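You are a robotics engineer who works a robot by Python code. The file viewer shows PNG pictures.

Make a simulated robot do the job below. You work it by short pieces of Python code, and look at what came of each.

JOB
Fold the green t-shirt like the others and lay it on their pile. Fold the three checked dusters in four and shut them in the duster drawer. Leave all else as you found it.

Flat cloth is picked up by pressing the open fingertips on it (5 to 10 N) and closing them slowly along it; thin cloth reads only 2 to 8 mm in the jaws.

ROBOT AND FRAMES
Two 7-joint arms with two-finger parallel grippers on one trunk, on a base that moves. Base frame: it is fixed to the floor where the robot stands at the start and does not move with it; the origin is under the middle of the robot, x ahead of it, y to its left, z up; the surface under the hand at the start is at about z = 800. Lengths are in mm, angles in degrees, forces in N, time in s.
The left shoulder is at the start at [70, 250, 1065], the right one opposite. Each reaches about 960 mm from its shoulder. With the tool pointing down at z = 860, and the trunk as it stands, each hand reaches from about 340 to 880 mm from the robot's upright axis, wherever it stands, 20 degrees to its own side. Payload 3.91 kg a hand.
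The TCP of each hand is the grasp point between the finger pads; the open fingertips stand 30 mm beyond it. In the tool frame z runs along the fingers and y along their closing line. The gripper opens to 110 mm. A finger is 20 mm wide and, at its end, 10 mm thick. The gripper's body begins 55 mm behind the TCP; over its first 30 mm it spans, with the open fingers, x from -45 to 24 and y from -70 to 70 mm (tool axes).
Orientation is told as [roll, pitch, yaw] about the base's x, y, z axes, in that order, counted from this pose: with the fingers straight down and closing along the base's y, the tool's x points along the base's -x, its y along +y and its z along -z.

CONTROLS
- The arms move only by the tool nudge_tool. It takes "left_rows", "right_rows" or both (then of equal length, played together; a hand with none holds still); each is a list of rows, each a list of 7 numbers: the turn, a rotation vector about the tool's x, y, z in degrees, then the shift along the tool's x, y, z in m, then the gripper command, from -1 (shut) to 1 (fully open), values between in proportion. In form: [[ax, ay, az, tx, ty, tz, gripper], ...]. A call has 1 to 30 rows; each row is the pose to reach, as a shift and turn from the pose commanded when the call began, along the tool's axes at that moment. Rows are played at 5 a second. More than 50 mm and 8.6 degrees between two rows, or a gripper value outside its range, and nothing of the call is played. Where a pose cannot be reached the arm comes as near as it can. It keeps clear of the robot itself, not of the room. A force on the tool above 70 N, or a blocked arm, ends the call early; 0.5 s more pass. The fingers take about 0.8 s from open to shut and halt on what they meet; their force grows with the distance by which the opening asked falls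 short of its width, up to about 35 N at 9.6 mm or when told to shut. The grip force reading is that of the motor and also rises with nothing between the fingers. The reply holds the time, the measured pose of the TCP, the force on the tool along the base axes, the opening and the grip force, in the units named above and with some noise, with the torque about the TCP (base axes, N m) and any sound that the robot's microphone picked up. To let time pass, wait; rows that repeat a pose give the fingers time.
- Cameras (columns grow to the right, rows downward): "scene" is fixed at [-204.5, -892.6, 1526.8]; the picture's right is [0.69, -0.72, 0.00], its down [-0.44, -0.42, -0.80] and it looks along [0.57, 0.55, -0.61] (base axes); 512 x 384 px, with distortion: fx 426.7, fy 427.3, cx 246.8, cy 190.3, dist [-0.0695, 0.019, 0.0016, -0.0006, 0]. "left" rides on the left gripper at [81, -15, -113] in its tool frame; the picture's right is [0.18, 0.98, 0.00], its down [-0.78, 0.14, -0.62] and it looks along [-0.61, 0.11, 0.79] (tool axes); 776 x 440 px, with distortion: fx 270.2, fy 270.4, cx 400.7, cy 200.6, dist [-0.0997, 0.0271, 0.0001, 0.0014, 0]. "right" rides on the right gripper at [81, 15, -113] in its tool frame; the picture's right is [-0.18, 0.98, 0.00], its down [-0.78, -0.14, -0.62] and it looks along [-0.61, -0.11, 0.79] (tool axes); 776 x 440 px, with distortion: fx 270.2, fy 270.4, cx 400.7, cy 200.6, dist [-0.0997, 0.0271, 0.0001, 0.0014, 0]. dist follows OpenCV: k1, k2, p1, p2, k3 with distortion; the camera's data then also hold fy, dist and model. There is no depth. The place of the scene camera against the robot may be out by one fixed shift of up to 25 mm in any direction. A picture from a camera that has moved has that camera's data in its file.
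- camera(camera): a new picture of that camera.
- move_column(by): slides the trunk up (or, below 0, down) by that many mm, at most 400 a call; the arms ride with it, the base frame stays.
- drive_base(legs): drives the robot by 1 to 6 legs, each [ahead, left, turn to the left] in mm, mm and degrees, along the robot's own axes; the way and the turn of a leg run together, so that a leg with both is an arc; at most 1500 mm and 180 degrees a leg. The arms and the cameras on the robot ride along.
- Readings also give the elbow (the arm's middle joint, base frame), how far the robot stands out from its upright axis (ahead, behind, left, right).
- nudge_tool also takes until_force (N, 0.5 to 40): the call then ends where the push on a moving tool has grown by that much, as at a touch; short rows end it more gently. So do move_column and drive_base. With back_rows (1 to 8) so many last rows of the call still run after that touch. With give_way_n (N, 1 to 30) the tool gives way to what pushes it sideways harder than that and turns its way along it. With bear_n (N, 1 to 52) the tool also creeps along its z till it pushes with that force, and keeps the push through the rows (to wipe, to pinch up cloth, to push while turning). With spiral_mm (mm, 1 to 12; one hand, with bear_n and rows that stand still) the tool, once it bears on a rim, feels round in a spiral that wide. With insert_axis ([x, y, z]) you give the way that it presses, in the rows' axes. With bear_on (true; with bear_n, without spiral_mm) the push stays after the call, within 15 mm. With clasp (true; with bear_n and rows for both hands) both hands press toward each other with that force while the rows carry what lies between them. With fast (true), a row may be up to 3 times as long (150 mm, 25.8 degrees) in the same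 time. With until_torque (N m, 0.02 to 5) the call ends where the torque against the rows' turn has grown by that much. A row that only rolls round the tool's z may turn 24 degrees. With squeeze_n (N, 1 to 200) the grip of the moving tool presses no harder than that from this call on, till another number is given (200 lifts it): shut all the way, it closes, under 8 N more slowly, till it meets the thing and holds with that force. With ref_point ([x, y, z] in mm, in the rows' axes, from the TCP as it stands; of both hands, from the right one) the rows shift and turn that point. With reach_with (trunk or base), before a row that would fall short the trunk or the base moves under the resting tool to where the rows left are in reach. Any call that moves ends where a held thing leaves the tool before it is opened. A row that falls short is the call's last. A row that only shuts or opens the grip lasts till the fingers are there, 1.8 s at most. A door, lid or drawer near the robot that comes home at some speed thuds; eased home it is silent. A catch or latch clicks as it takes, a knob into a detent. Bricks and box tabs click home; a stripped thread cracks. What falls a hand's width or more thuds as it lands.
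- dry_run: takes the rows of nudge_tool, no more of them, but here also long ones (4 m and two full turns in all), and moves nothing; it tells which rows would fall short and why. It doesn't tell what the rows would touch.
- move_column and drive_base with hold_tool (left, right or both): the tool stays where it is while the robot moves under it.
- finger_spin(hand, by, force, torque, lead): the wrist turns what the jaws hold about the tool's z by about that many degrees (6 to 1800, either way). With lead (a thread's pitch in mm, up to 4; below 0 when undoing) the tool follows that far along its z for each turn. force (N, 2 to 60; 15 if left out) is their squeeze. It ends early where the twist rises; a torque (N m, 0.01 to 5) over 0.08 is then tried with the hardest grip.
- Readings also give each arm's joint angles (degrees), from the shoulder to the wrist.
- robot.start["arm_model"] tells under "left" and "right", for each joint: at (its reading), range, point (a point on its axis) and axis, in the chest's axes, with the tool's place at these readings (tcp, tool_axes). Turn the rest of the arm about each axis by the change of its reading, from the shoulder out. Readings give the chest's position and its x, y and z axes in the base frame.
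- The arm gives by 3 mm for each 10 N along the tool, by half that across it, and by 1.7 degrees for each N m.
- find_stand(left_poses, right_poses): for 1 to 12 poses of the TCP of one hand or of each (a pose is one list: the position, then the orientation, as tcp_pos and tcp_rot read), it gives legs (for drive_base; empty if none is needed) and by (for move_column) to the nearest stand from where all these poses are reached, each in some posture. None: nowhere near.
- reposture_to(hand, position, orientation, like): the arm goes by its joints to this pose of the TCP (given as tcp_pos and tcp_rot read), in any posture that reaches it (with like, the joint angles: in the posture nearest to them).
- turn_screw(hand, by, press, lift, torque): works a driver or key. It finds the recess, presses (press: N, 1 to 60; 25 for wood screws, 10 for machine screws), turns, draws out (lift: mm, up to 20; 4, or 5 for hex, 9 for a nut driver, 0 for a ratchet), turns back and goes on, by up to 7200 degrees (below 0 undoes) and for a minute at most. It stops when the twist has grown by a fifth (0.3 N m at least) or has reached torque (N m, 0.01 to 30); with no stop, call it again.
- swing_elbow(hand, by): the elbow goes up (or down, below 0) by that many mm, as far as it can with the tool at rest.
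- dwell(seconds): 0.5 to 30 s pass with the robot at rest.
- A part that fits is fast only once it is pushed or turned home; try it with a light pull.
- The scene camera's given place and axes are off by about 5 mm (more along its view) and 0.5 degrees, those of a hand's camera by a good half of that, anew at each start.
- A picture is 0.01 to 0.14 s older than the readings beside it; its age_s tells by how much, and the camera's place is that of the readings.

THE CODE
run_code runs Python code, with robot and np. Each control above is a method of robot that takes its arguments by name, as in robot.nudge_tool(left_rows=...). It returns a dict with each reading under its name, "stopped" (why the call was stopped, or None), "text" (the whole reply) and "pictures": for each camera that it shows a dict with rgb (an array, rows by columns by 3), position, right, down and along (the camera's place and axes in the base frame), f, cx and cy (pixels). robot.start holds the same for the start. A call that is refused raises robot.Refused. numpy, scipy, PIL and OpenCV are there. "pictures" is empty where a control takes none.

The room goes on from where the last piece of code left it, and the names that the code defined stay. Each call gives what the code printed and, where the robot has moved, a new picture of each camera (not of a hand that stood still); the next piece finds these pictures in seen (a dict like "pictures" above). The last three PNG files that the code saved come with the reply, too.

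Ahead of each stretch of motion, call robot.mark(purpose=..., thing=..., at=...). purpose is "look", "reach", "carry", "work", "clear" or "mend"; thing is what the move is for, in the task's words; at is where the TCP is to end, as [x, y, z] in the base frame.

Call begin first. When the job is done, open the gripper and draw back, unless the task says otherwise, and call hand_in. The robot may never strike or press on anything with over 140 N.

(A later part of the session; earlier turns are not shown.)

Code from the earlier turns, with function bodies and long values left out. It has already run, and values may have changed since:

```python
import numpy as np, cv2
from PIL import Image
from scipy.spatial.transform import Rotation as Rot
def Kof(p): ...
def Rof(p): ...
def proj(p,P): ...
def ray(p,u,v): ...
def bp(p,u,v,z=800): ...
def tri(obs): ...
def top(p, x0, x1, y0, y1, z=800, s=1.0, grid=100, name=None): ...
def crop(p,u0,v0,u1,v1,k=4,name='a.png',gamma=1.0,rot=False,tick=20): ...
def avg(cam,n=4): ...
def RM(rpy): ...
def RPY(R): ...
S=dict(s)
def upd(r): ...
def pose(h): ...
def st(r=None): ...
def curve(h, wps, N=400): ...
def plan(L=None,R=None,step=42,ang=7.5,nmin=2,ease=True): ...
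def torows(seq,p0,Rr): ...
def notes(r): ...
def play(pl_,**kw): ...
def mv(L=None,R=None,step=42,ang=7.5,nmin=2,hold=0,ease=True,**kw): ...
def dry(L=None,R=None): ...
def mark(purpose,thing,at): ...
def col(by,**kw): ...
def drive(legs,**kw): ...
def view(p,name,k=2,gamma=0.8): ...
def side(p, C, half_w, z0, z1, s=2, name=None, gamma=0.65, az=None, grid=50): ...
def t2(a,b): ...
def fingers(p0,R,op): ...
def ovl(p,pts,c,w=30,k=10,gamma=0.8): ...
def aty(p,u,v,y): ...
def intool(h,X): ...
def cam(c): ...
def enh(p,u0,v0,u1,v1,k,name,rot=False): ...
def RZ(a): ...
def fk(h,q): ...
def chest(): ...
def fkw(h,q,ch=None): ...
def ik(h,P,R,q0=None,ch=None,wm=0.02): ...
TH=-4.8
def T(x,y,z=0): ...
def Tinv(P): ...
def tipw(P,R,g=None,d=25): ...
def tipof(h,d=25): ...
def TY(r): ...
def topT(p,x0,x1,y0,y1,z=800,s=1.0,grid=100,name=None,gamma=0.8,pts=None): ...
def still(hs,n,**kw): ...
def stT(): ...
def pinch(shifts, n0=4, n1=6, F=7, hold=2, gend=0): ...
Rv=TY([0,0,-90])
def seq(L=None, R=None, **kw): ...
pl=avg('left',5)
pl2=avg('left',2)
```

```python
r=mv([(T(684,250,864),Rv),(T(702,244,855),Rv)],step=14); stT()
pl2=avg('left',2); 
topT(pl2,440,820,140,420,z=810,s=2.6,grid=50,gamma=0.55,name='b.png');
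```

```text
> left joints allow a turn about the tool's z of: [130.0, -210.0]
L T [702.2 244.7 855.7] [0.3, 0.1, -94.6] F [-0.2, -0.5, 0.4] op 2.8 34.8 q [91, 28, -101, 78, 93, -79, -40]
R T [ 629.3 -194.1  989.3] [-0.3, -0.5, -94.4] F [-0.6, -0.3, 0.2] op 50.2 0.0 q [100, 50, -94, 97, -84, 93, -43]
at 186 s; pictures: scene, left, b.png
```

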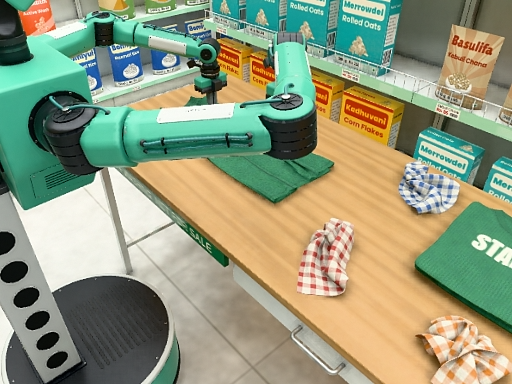

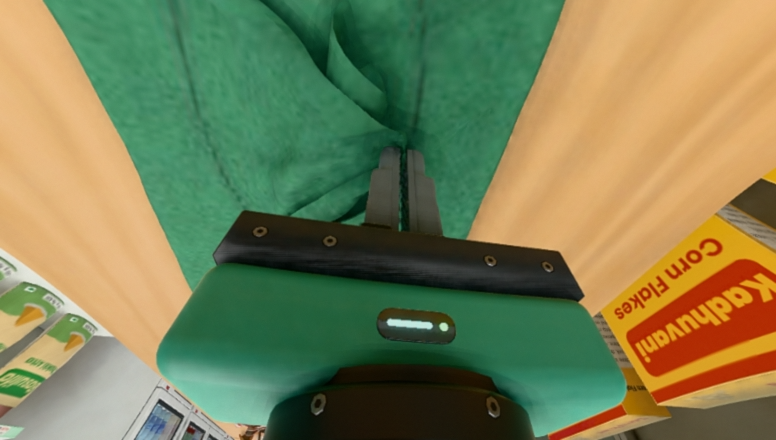

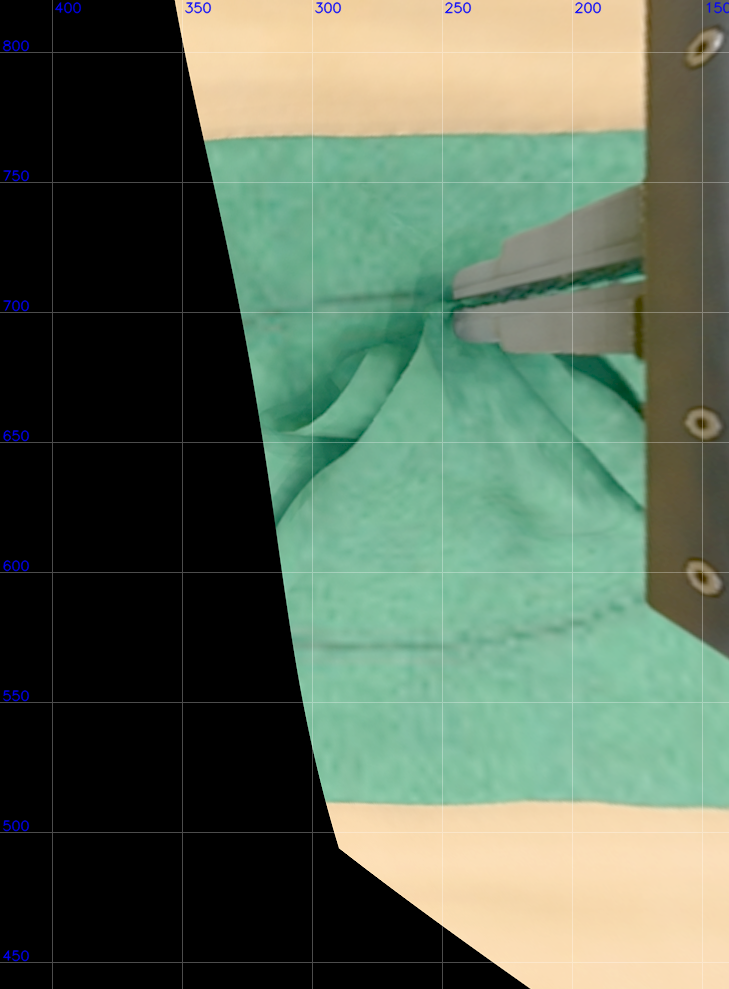

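```python
mark('clear','green t-shirt',T(720,230,950))
r=seq([(T(695,246,850),Rv,0),(T(702,246,850),Rv,22),(T(708,246,852),Rv,34),(T(715,245,862),Rv,38),(T(722,240,892),Rv,40),(T(725,232,930),Rv,44),(T(725,225,960),Rv,44)])
pl2=avg('left',2); topT(pl2,440,820,0,420,z=810,s=2.4,grid=50,gamma=0.55,name='b.png')
def chestat(xT,yT,hd,z):
    return T(xT,yT,z)+RZ(TH+hd)@np.array([4,0,0]),RZ(TH+hd)
def segd(a,b,c,d):
    t=np.linspace(0,1,25)[:,None]; A=a+(b-a)*t; C=c+(d-c)*t
    return np.linalg.norm(A[:,None]-C[None],axis=2).min()
def clear2(qL,qR,ch):
    o=[]
    for h,q in(('left',qL),('right',qR)):
        p,R,pts=fkw(h,q,ch); o.append([(pts[1],pts[3]),(pts[3],pts[5]),(pts[5],p-R[:,2]*55)])
    return round(min(segd(*a,*b) for a in o[0] for b in o[1]))
qL0=[95,30,-100,85,95,-80,55]; qR0=[90,40,-98,110,-95,85,-100]
for hd in(0,-15,-30):
  for dy in(-150,-50,50,150):
    ch=chestat(70,0,hd,1113)
    a=ik('left',T(745,dy,835),TY([0,0,0]),qL0,ch); b=ik('right',T(530,dy,835),TY([0,0,0]),qR0,ch)
    print(hd,dy,a[0],a[1],b[0],b[1],clear2(a[0],b[0],ch))
```

```text
> left joints allow a turn about the tool's z of: [120.0, -220.0]
0 -150 [ 85. -13. -98.  43.  91. -82.  56.] 0.0 [  86.   43. -101.  121.  -99.   80. -100.] 0.0 172
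0 -50 [  87.    3. -101.   62.   93.  -79.   59.] 0.0 [  86.   27. -100.  115.  -98.   81.  -91.] 0.0 177
0 50 [  88.   16. -101.   73.   92.  -78.   57.] 0.0 [ 86.  12. -99. 105. -96.  81. -86.] 0.0 172
0 150 [  89.   28. -102.   79.   91.  -78.   51.] 0.0 [ 85.  -2. -98.  92. -95.  82. -86.] 0.0 166
-15 -150 [  88.   12. -101.   67.   93.  -79.   70.] 0.0 [  87.   23. -100.  109.  -97.   80. -108.] 0.0 194
-15 -50 [  89.   26. -102.   80.   91.  -78.   69.] 0.0 [  86.    9.  -99.  103.  -96.   81. -100.] 0.0 198
-15 50 [  89.   39. -102.   89.   90.  -77.   65.] 0.0 [ 85.  -4. -98.  93. -96.  82. -97.] 0.0 189
-15 150 [  89.   51. -103.   94.   89.  -77.   58.] 0.0 [ 81. -18. -95.  79. -98.  86. -97.] 0.0 174
-30 -150 [  89.   35. -102.   84.   91.  -78.   79.] 0.0 [  86.    5.  -99.   97.  -95.   81. -118.] 0.0 208
-30 -50 [  89.   49. -103.   95.   88.  -77.   76.] 0.0 [  84.   -7.  -98.   91.  -96.   83. -111.] 0.0 206
-30 50 [  89.   63. -103.  102.   87.  -77.   70.] 0.0 [  80.  -20.  -95.   81.  -99.   87. -108.] 0.0 199
-30 150 [  89.   75. -102.  106.   86.  -77.   61.] 0.0 [  70.  -23.  -90.   82. -109.   83. -106.] 33.1 234
at 188 s; pictures: scene, left, b.png
```

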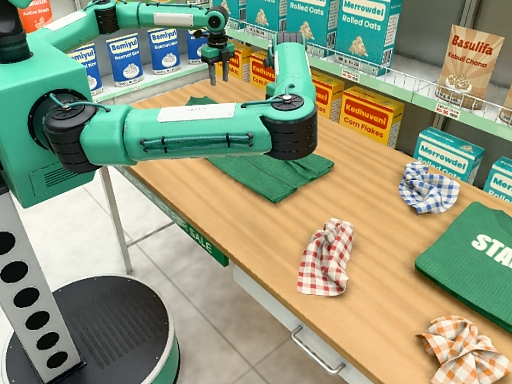

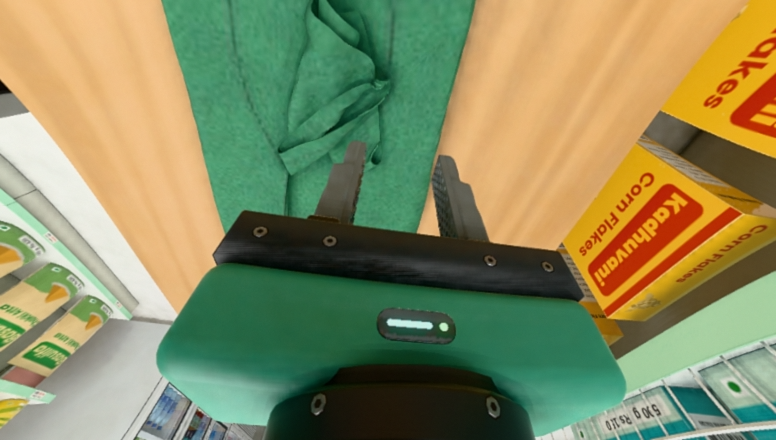

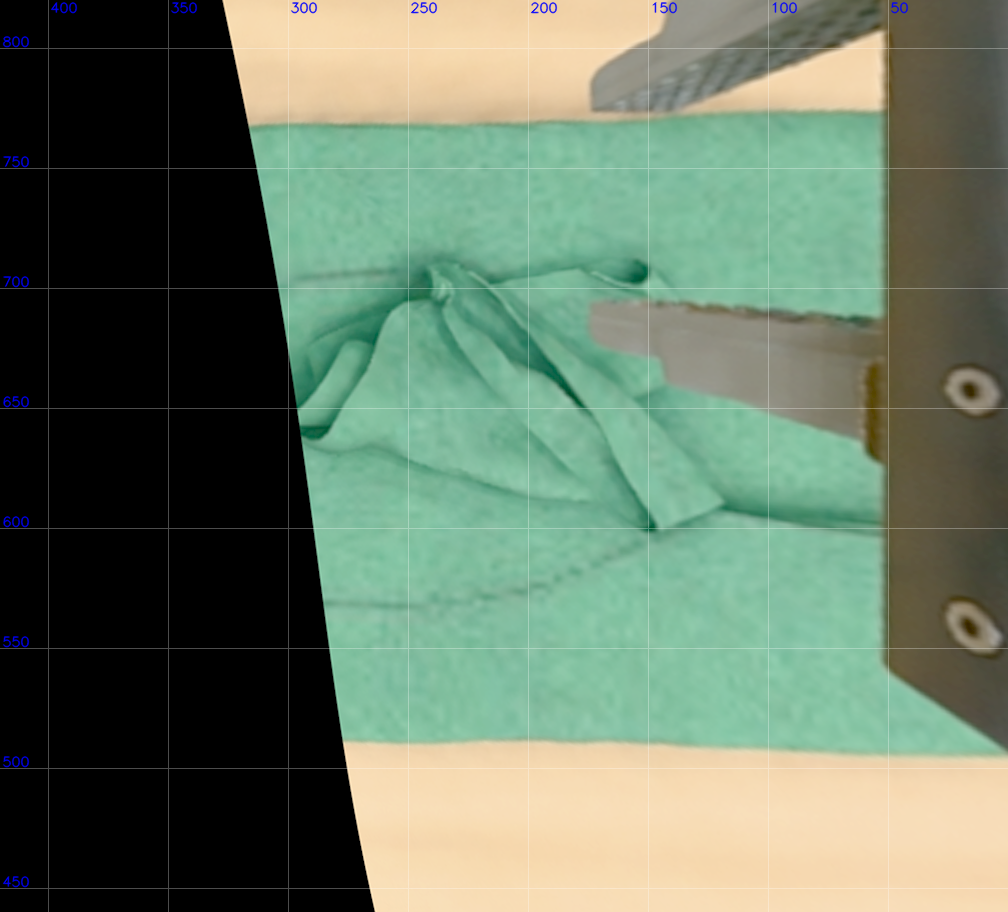

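```python
def baseT():
    b=S['robot x, y, heading']; return np.r_[Tinv([b[0],b[1],0])[:2],b[2]-TH]
def goto(x,y,hd=0,**kw):
    b=baseT(); d=RZ(-b[2]-(hd-b[2])/2)@np.array([x-b[0],y-b[1],0])
    r=drive([[float(d[0]),float(d[1]),float(hd-b[2])]],**kw)
    if r['stopped']: print('STOPPED',r['stopped'])
    print('base T',baseT().round(1)); return r
Rb=TY([0,0,-180])
mark('reach','green t-shirt hem corners',T(735,-258,836))
goto(70,-135)
Lw=[(T(765,-130,955),TY([0,0,-140]),42),(T(737,-252,895),Rb,42)]
Rw=[(T(570,-340,955),TY([0,0,-140]),42),(T(527,-262,895),Rb,42)]
dry(Lw,Rw)
p=plan(Lw,Rw); print([int(np.linalg.norm(a[0]-b[0])) for a,b in zip(p['left'],p['right'])])
```

```text
base T [  69.2 -136.5    0. ]
every row is in reach
[420, 398, 375, 353, 331, 310, 289, 269, 251, 235, 222, 213, 210]
at 190 s; pictures: scene, right, left
```

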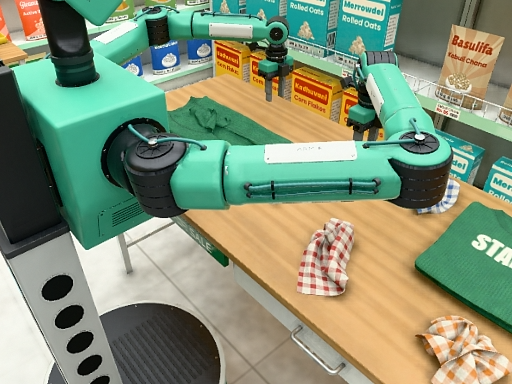

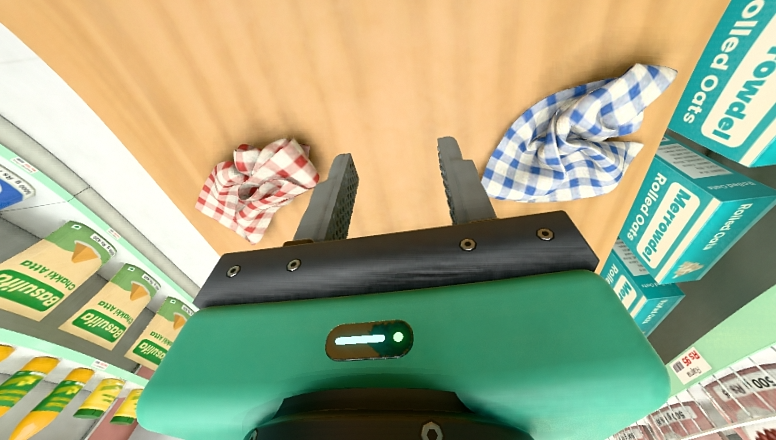

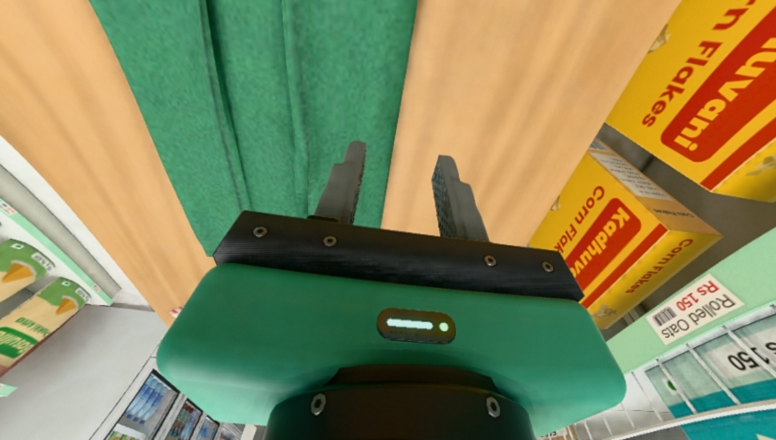

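```python
prD=seen['right']
r=mv(Lw,Rw); stT()
pr=avg('right',2); pl=avg('left',2)
i1=topT(pl,640,820,-340,-170,z=806,s=4,grid=20,gamma=0.55)
i2=topT(pr,440,620,-340,-170,z=806,s=4,grid=20,gamma=0.55)
Image.fromarray(np.hstack([i1,i2])).save('a.png')
```

```text
> left joints allow a turn about the tool's z of: [50.0, -290.0]
  > right joints allow a turn about the tool's z of: [90.0, -250.0]
L T [ 737.  -251.8  894.9] [0.0, 0.0, 175.4] F [-0.1, 0.4, 0.4] op 41.7 0.0 q [89, -5, -95, 56, 92, -86, -119]
R T [ 527.3 -261.4  893.6] [0.0, 0.1, 175.3] F [0.5, 0.1, 0.4] op 42.5 0.1 q [92, 40, -98, 123, -93, 84, 84]
at 193 s; pictures: scene, right, left, a.png
```

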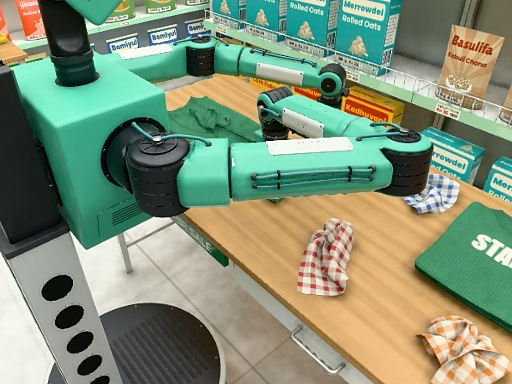

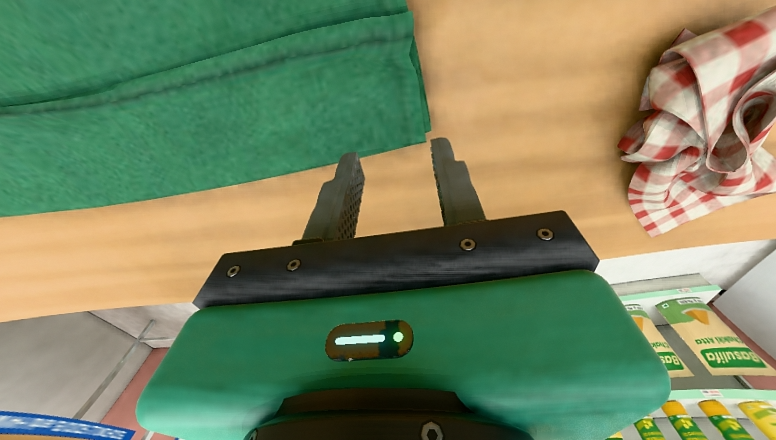

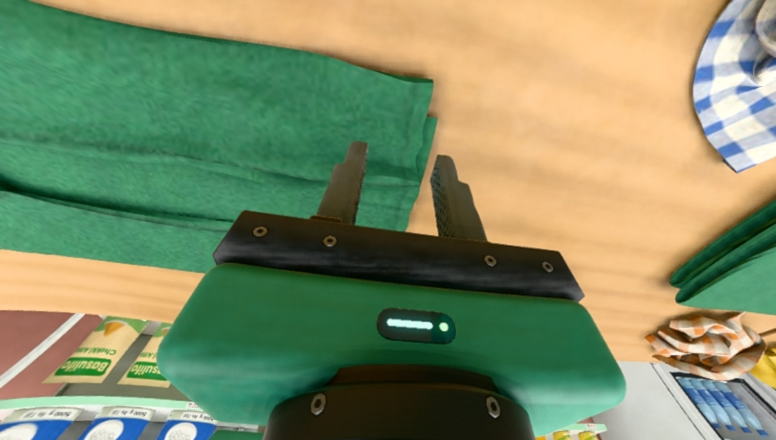

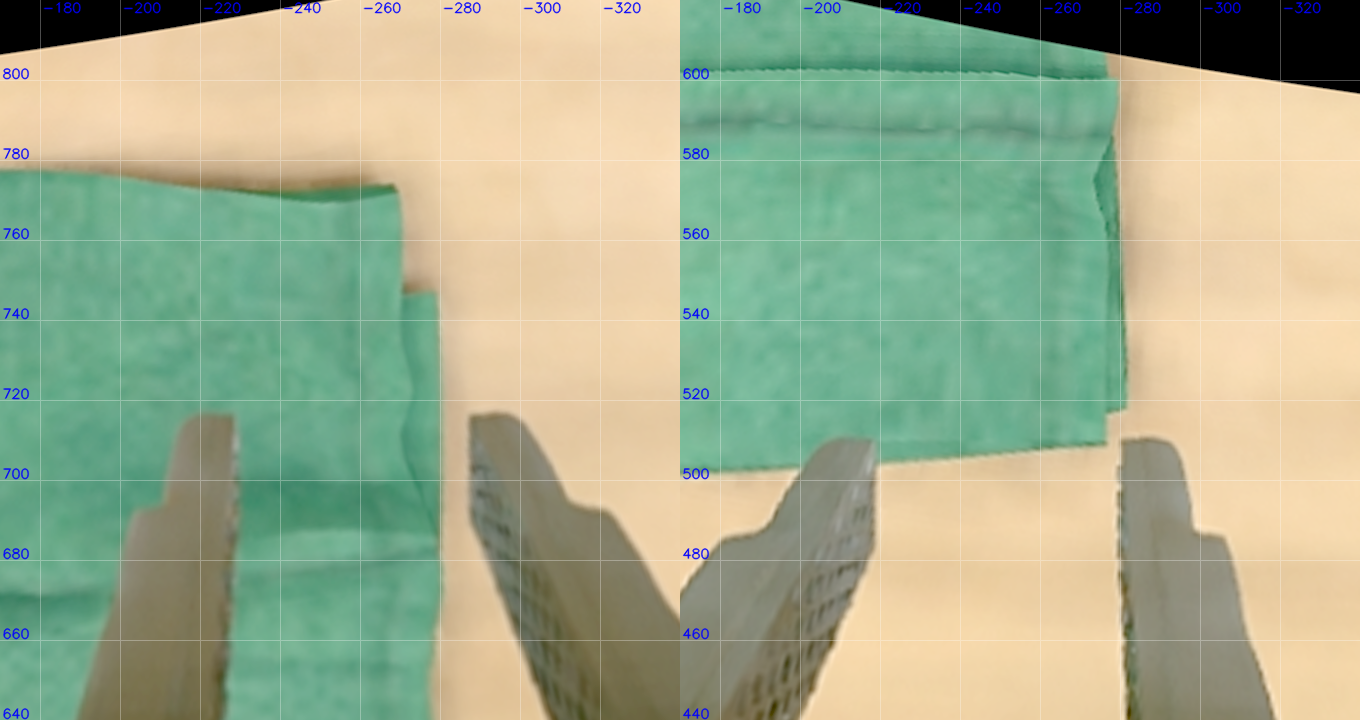

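```python
def tilt(R,axis,deg):
    R=RM(R) if np.ndim(R)==1 else R
    a=np.array(axis,float); return Rot.from_rotvec(a/np.linalg.norm(a)*deg,degrees=True).as_matrix()@R
Rt=tilt(Rb,T(1,0,0),3.5)
r=mv([(T(735,-265,841),Rt,42)],[(T(530,-267,841),Rt,42)],step=24)
mark('work','green t-shirt: pinch the hem',T(735,-252,834))
r=pinch({'left':T(0,12),'right':T(0,12)},n0=5); stT()
```

```text
> left joints allow a turn about the tool's z of: [50.0, -290.0]
  > right joints allow a turn about the tool's z of: [90.0, -250.0]
  > left joints allow a turn about the tool's z of: [50.0, -290.0]
  > right joints allow a turn about the tool's z of: [90.0, -250.0]
L T [ 734.5 -253.5  833.4] [-3.5, 0.1, 174.9] F [-0.8, -2.3, 6.3] op 8.5 5.1 q [85, -8, -99, 52, 89, -84, -120]
R T [ 529.7 -255.4  834. ] [-3.3, 0.0, 175.1] F [1.0, -1.4, 4.6] op 8.8 3.9 q [85, 40, -100, 121, -100, 77, 82]
at 197 s; pictures: scene, right, left
```

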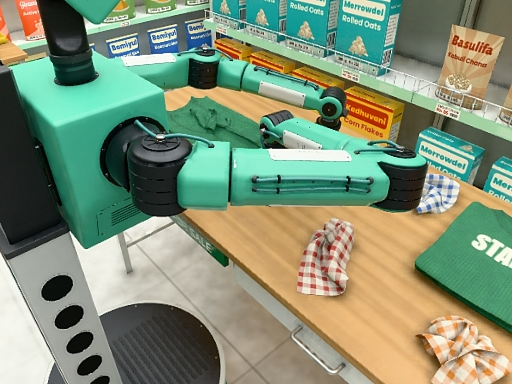

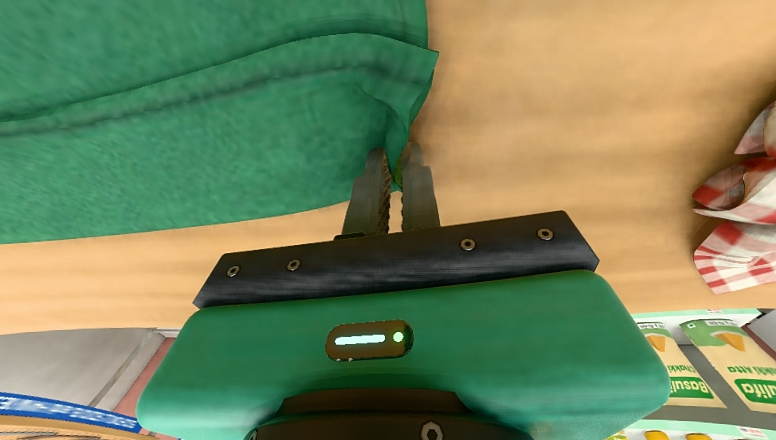

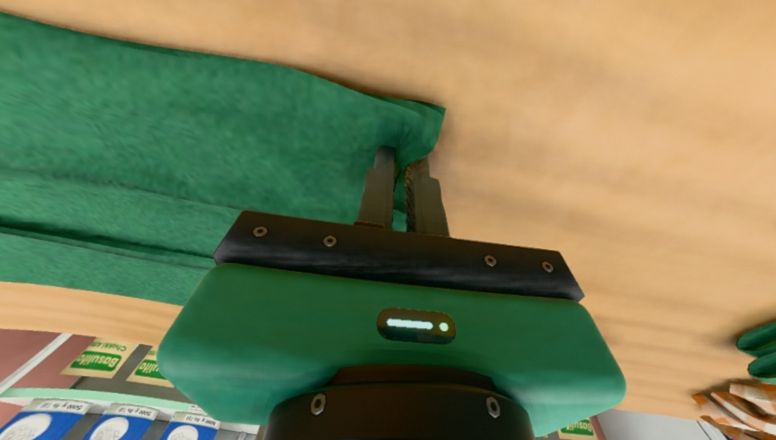

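```python
mark('work','green t-shirt: fold the hem up to the shoulders',T(735,355,860))
Lw=[(T(736,-250,850),Rt),(T(737,-215,915),Rb),(T(737,-110,975),Rb)]
Rw=[(T(529,-252,850),Rt),(T(528,-215,915),Rb),(T(528,-110,975),Rb)]
r=mv(Lw,Rw,step=26); stT()
```

```text
> left joints allow a turn about the tool's z of: [50.0, -290.0]
  > right joints allow a turn about the tool's z of: [80.0, -260.0]
L T [ 738.1 -109.2  973.2] [0.0, 0.0, 175.2] F [0.0, 0.5, 0.5] op 3.6 32.0 q [95, 15, -91, 74, 94, -92, -120]
R T [ 527.5 -108.8  972.1] [0.1, 0.0, 175.2] F [0.2, 0.6, -0.2] op 4.5 30.5 q [97, 17, -90, 110, -83, 89, 94]
at 201 s; pictures: scene, right, left
```

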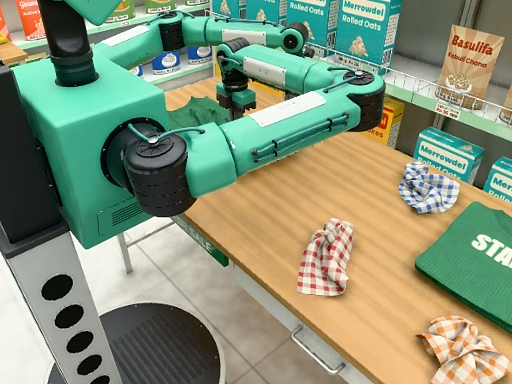

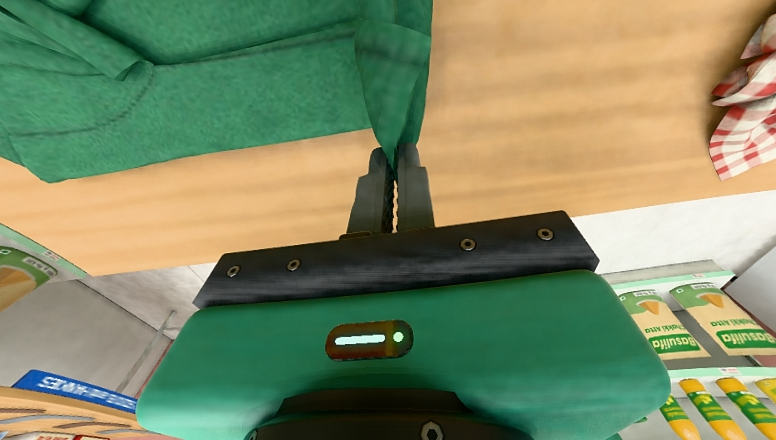

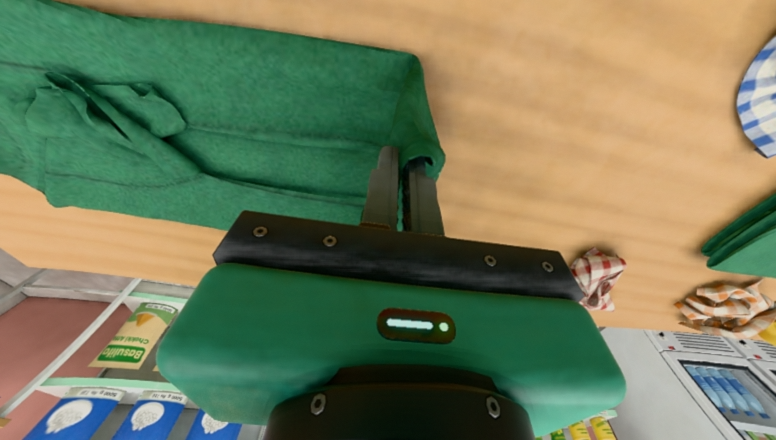

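```python
goto(69,244); stT()
pr=avg('right',2); pl=avg('left',2)
i1=topT(pl,440,860,-20,480,z=808,s=1.6,grid=50,gamma=0.55)
i2=topT(pr,440,860,-20,480,z=808,s=1.6,grid=50,gamma=0.55)
Image.fromarray(np.hstack([i1,i2])).save('a.png')
```

```text
base T [ 65.8 243.8   0.3]
L T [736.7 270.7 972.1] [0.0, 0.0, 175.3] F [-0.2, -0.6, -0.8] op 3.6 31.9 q [95, 15, -91, 74, 94, -91, -120]
R T [526.3 271.4 972.1] [0.0, 0.1, 175.3] F [0.6, 0.5, 0.5] op 4.5 30.4 q [97, 17, -90, 110, -83, 89, 94]
at 204 s; pictures: scene, right, left, a.png
```

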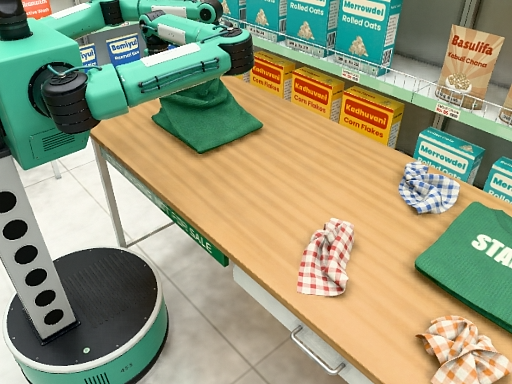

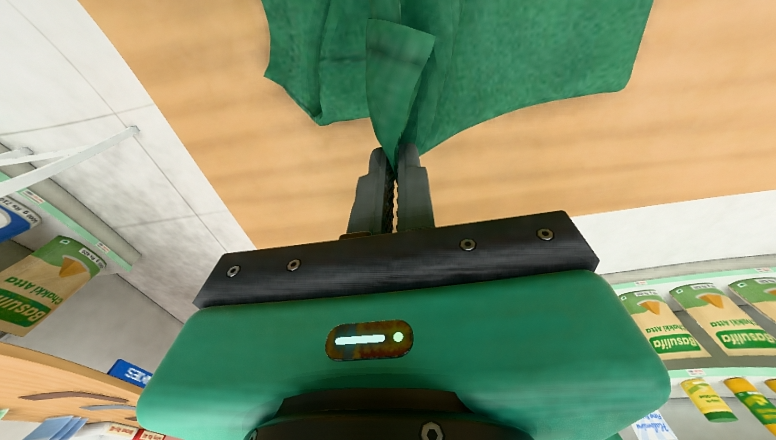

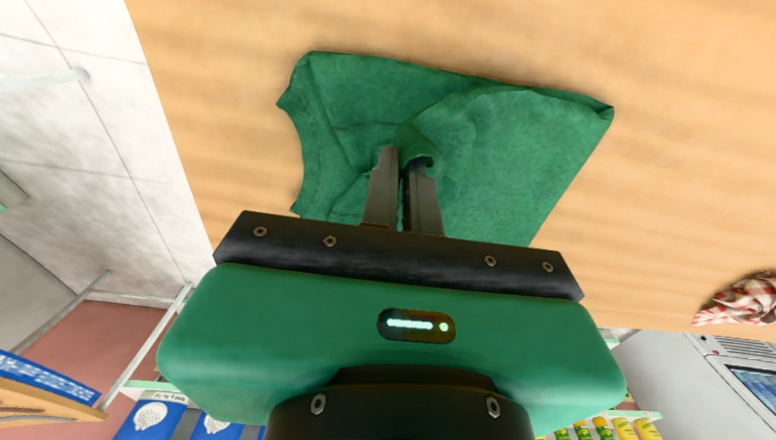

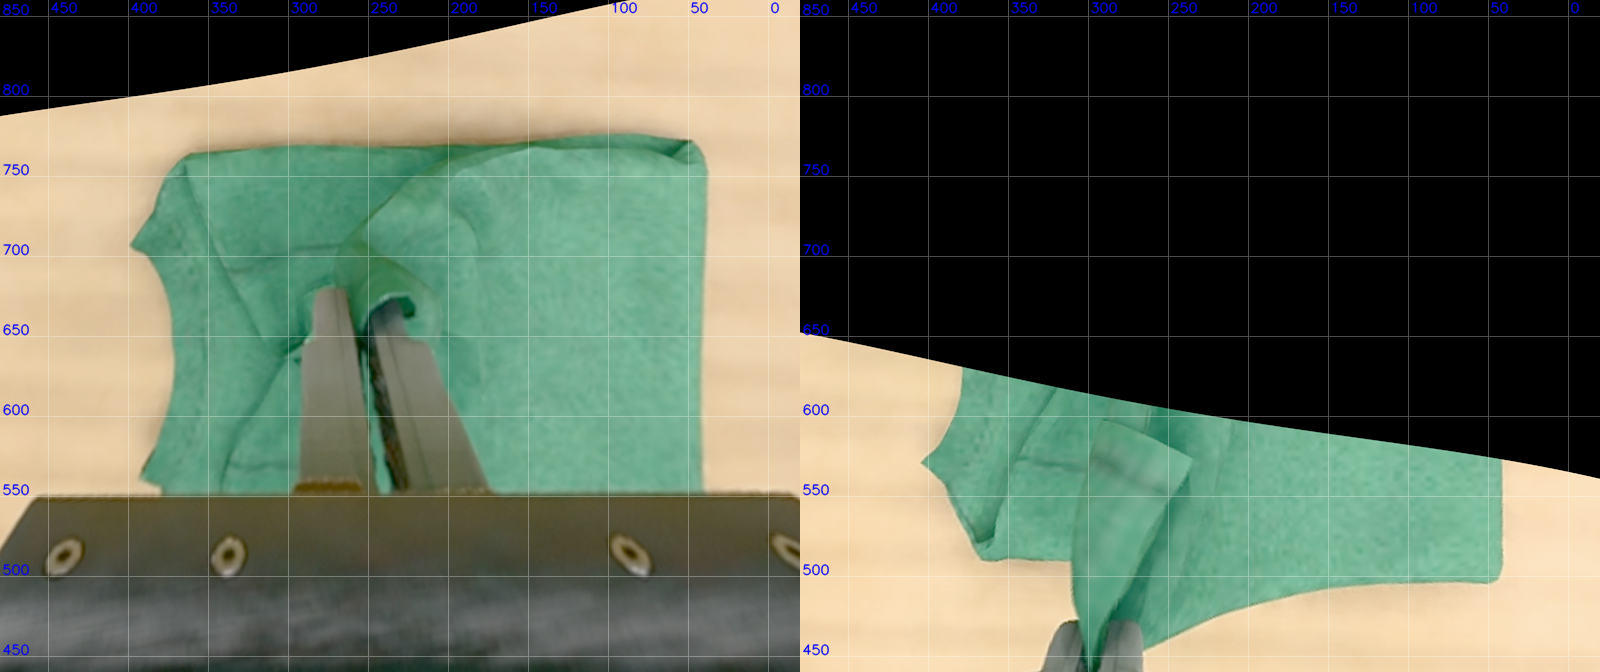

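```python
Lw=[(T(736,318,925),Rb),(T(735,346,858),Rb)]
Rw=[(T(532,318,925),Rb),(T(533,346,858),Rb)]
dry(Lw,Rw)
r=mv(Lw,Rw,step=22); stT()
pr=avg('right',2); pl=avg('left',2); ps=avg('scene',2)
i1=topT(pl,440,860,-20,480,z=812,s=1.6,grid=50,gamma=0.55)
i2=topT(pr,440,860,-20,480,z=812,s=1.6,grid=50,gamma=0.55)
Image.fromarray(np.hstack([i1,i2])).save('a.png')
```

```text
every row is in reach
  > left joints allow a turn about the tool's z of: [40.0, -290.0]
  > right joints allow a turn about the tool's z of: [80.0, -260.0]
L T [733.9 347.8 857.1] [0.1, 0.0, 175.3] F [0.1, 0.2, -0.3] op 4.7 32.6 q [87, 24, -95, 80, 88, -83, -123]
R T [533.  347.3 859.1] [0.1, 0.1, 175.3] F [0.2, -0.6, -0.1] op 4.9 30.8 q [88, 6, -98, 100, -94, 82, 95]
at 206 s; pictures: scene, right, left, a.png
```

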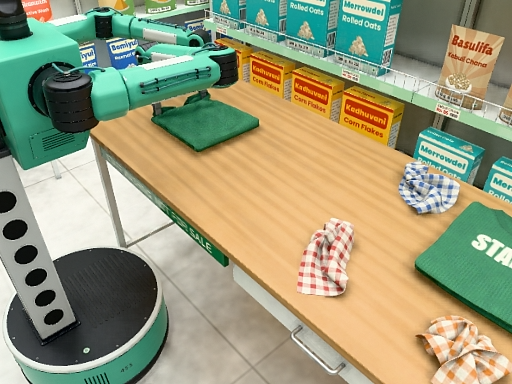

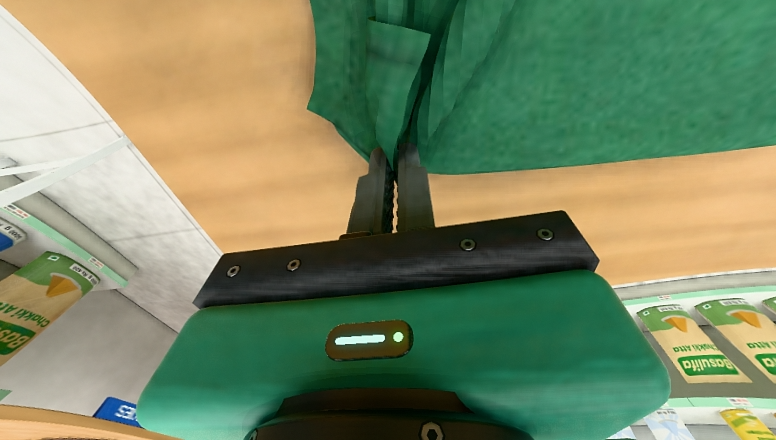

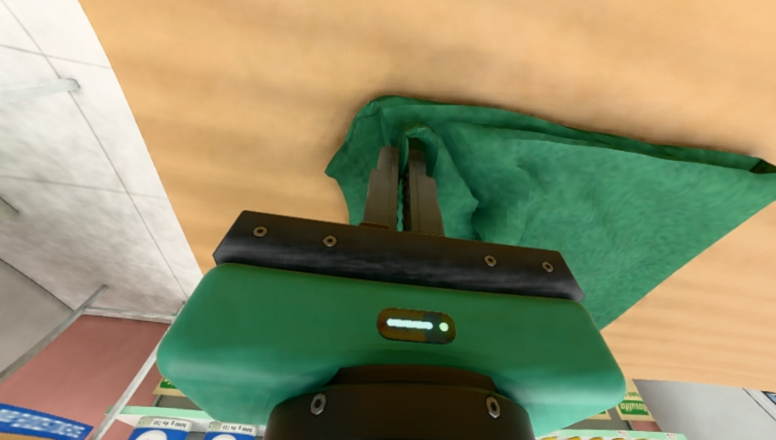

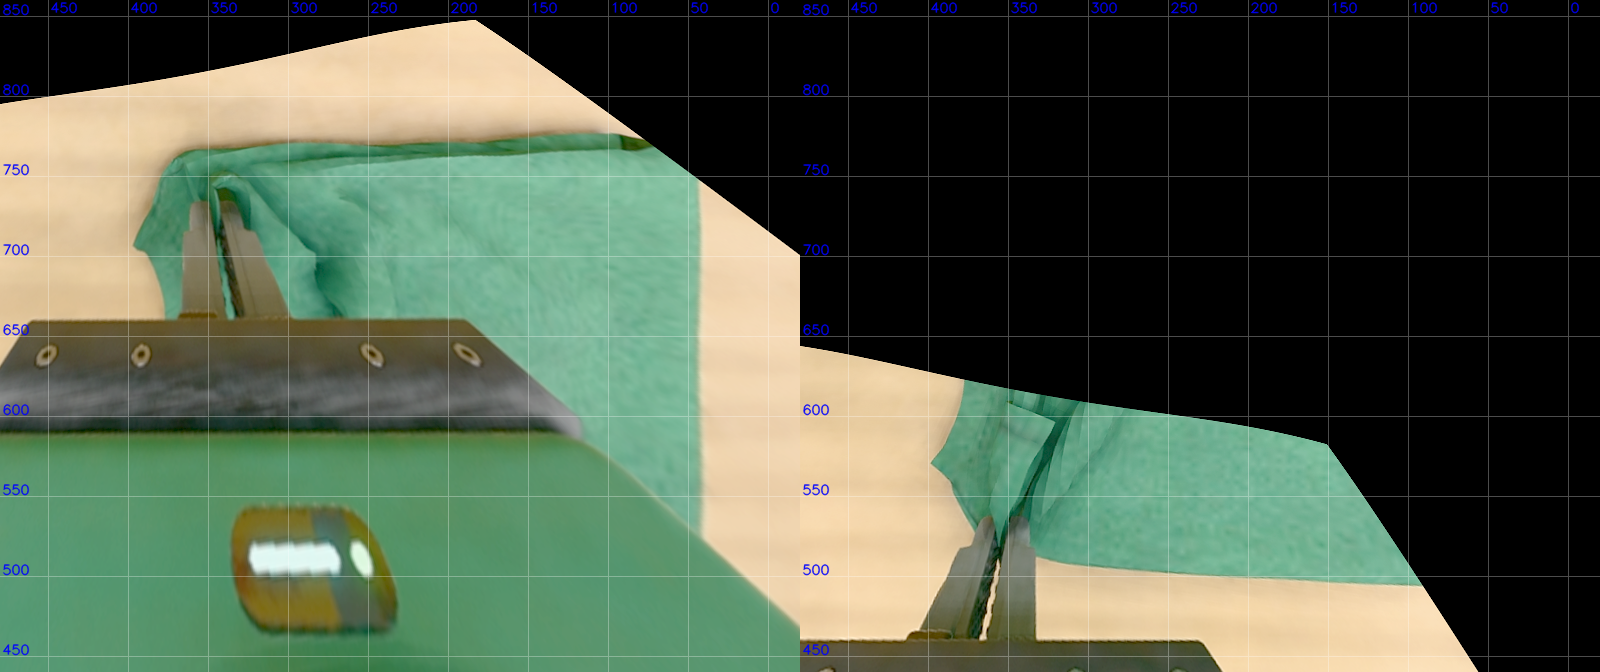

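```python
mark('clear','green t-shirt',T(735,372,900))
def rel_rows(x,R_):
    return [(T(x,351,852),R_,0),(T(x,360,850),R_,22),(T(x,368,850),R_,34),(T(x,378,852),R_,36),(T(x,386,860),R_,36),(T(x,384,885),R_,44),(T(x,372,912),R_,48)]
r=seq(rel_rows(737,Rb),rel_rows(532,Rb)); stT()
pr=avg('right',2); pl=avg('left',3); ps=avg('scene',3)
i1=topT(pl,440,860,0,480,z=812,s=1.7,grid=50,gamma=0.55)
i2=topT(pr,440,860,0,480,z=812,s=1.7,grid=50,gamma=0.55)
Image.fromarray(np.hstack([i1,i2])).save('a.png')
crop(ps,135,75,275,165,10,'b.png',0.55);
```

```text
> left joints allow a turn about the tool's z of: [40.0, -300.0]
  > right joints allow a turn about the tool's z of: [80.0, -260.0]
L T [736.6 371.1 913.1] [0.1, 0.1, 175.3] F [-0.5, 0.4, 0.5] op 48.3 0.1 q [91, 27, -93, 82, 91, -87, -125]
R T [533.3 369.3 910.7] [0.1, 0.0, 175.3] F [-1.0, -0.1, 0.2] op 47.9 0.0 q [92, 3, -94, 97, -89, 86, 95]
at 208 s; pictures: scene, right, left, a.png, b.png
```

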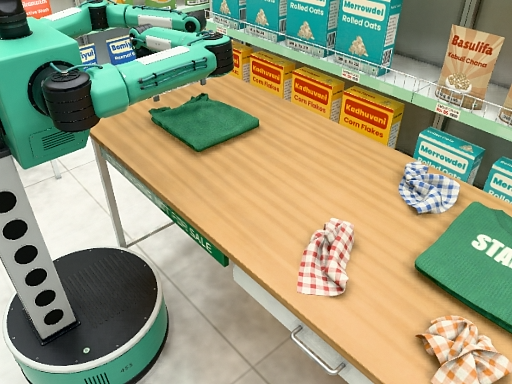

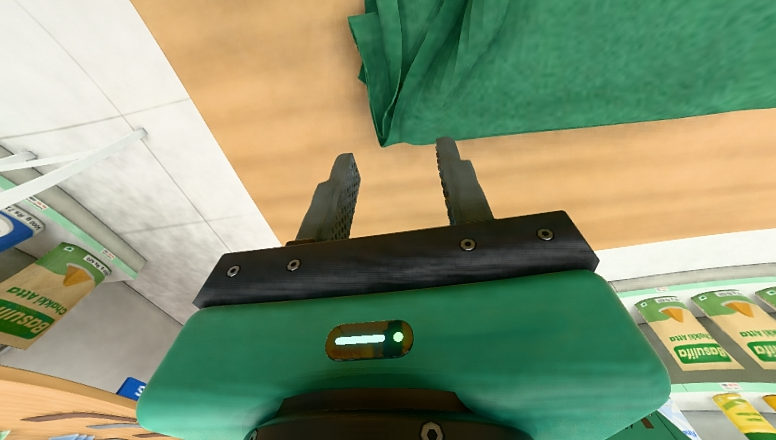

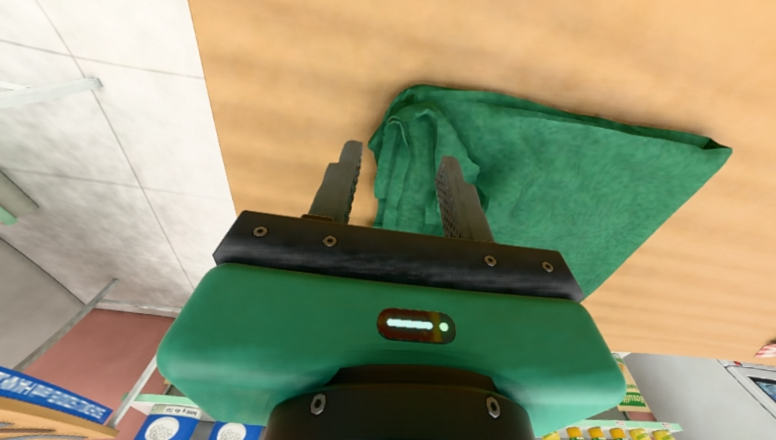

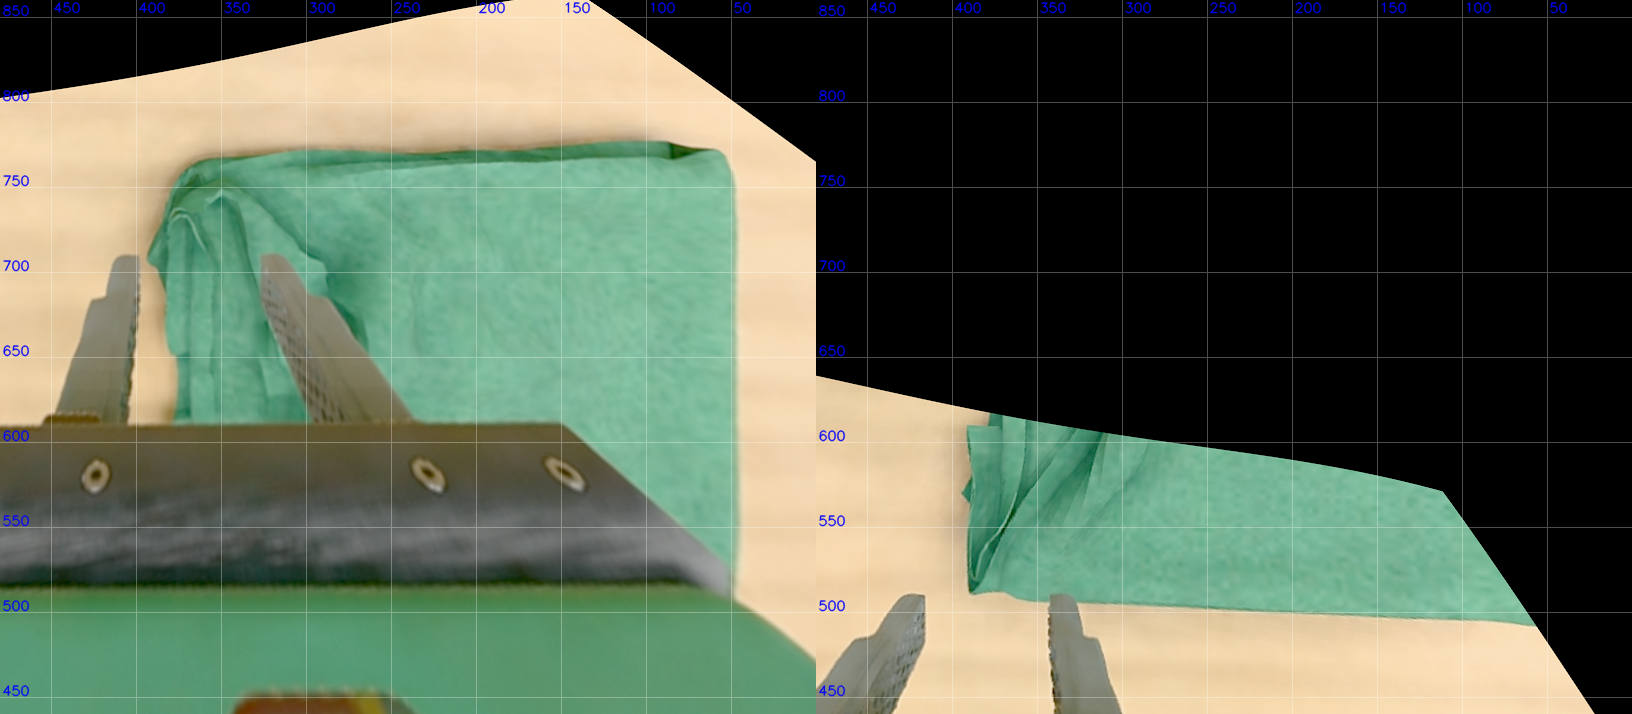

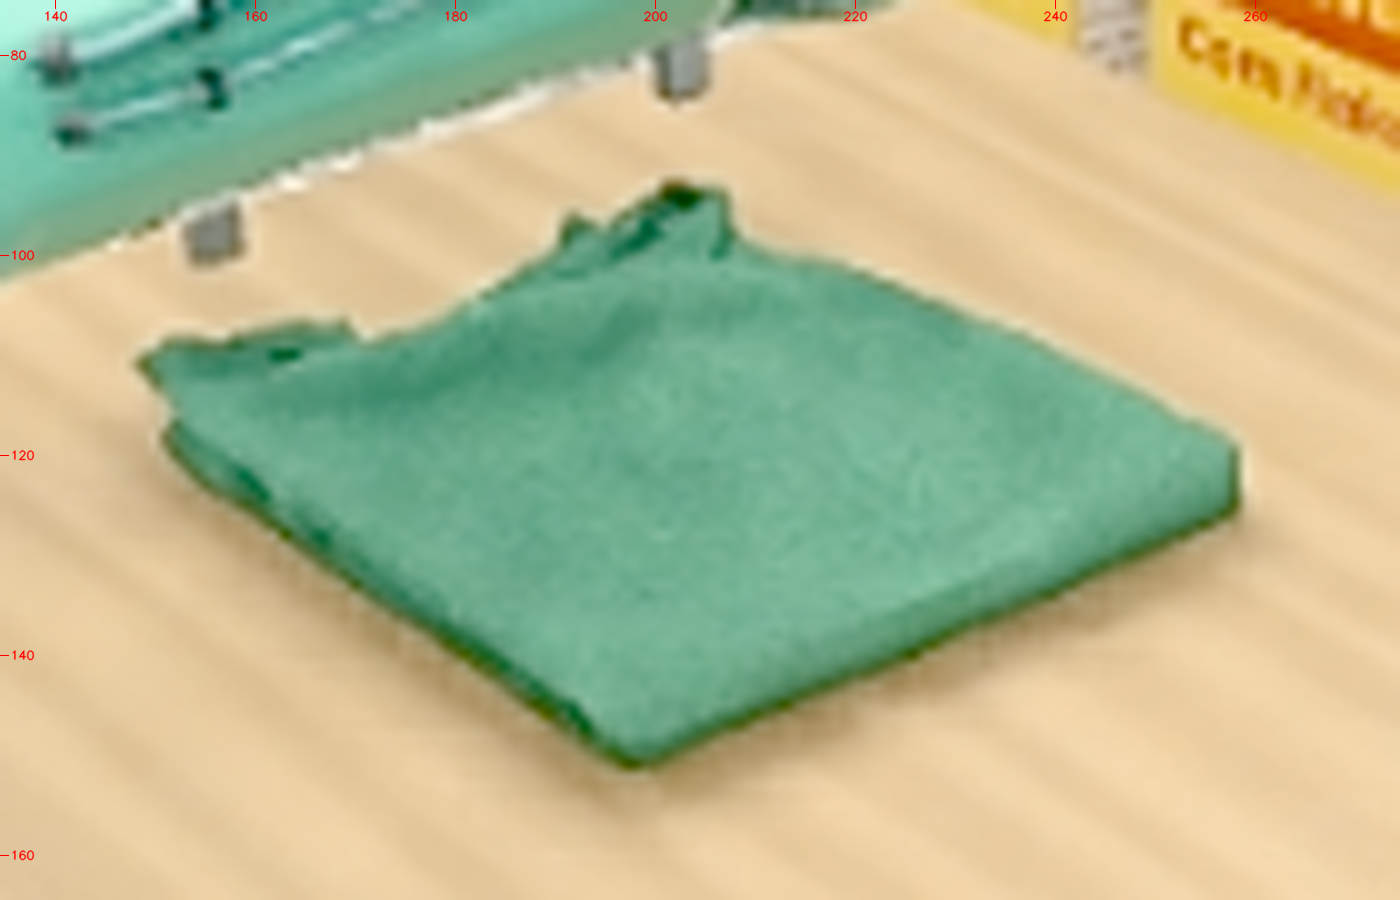

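```python
pl=avg('left',5); pr=avg('right',4)
enh(pl,350,70,540,245,6,'a.png',rot=False)
enh(pr,330,0,520,160,6,'b.png',rot=False)
crop(pl,350,70,540,245,6,'c.png',0.5,tick=10);
```

```text
at 208 s; pictures: a.png, b.png, c.png
```

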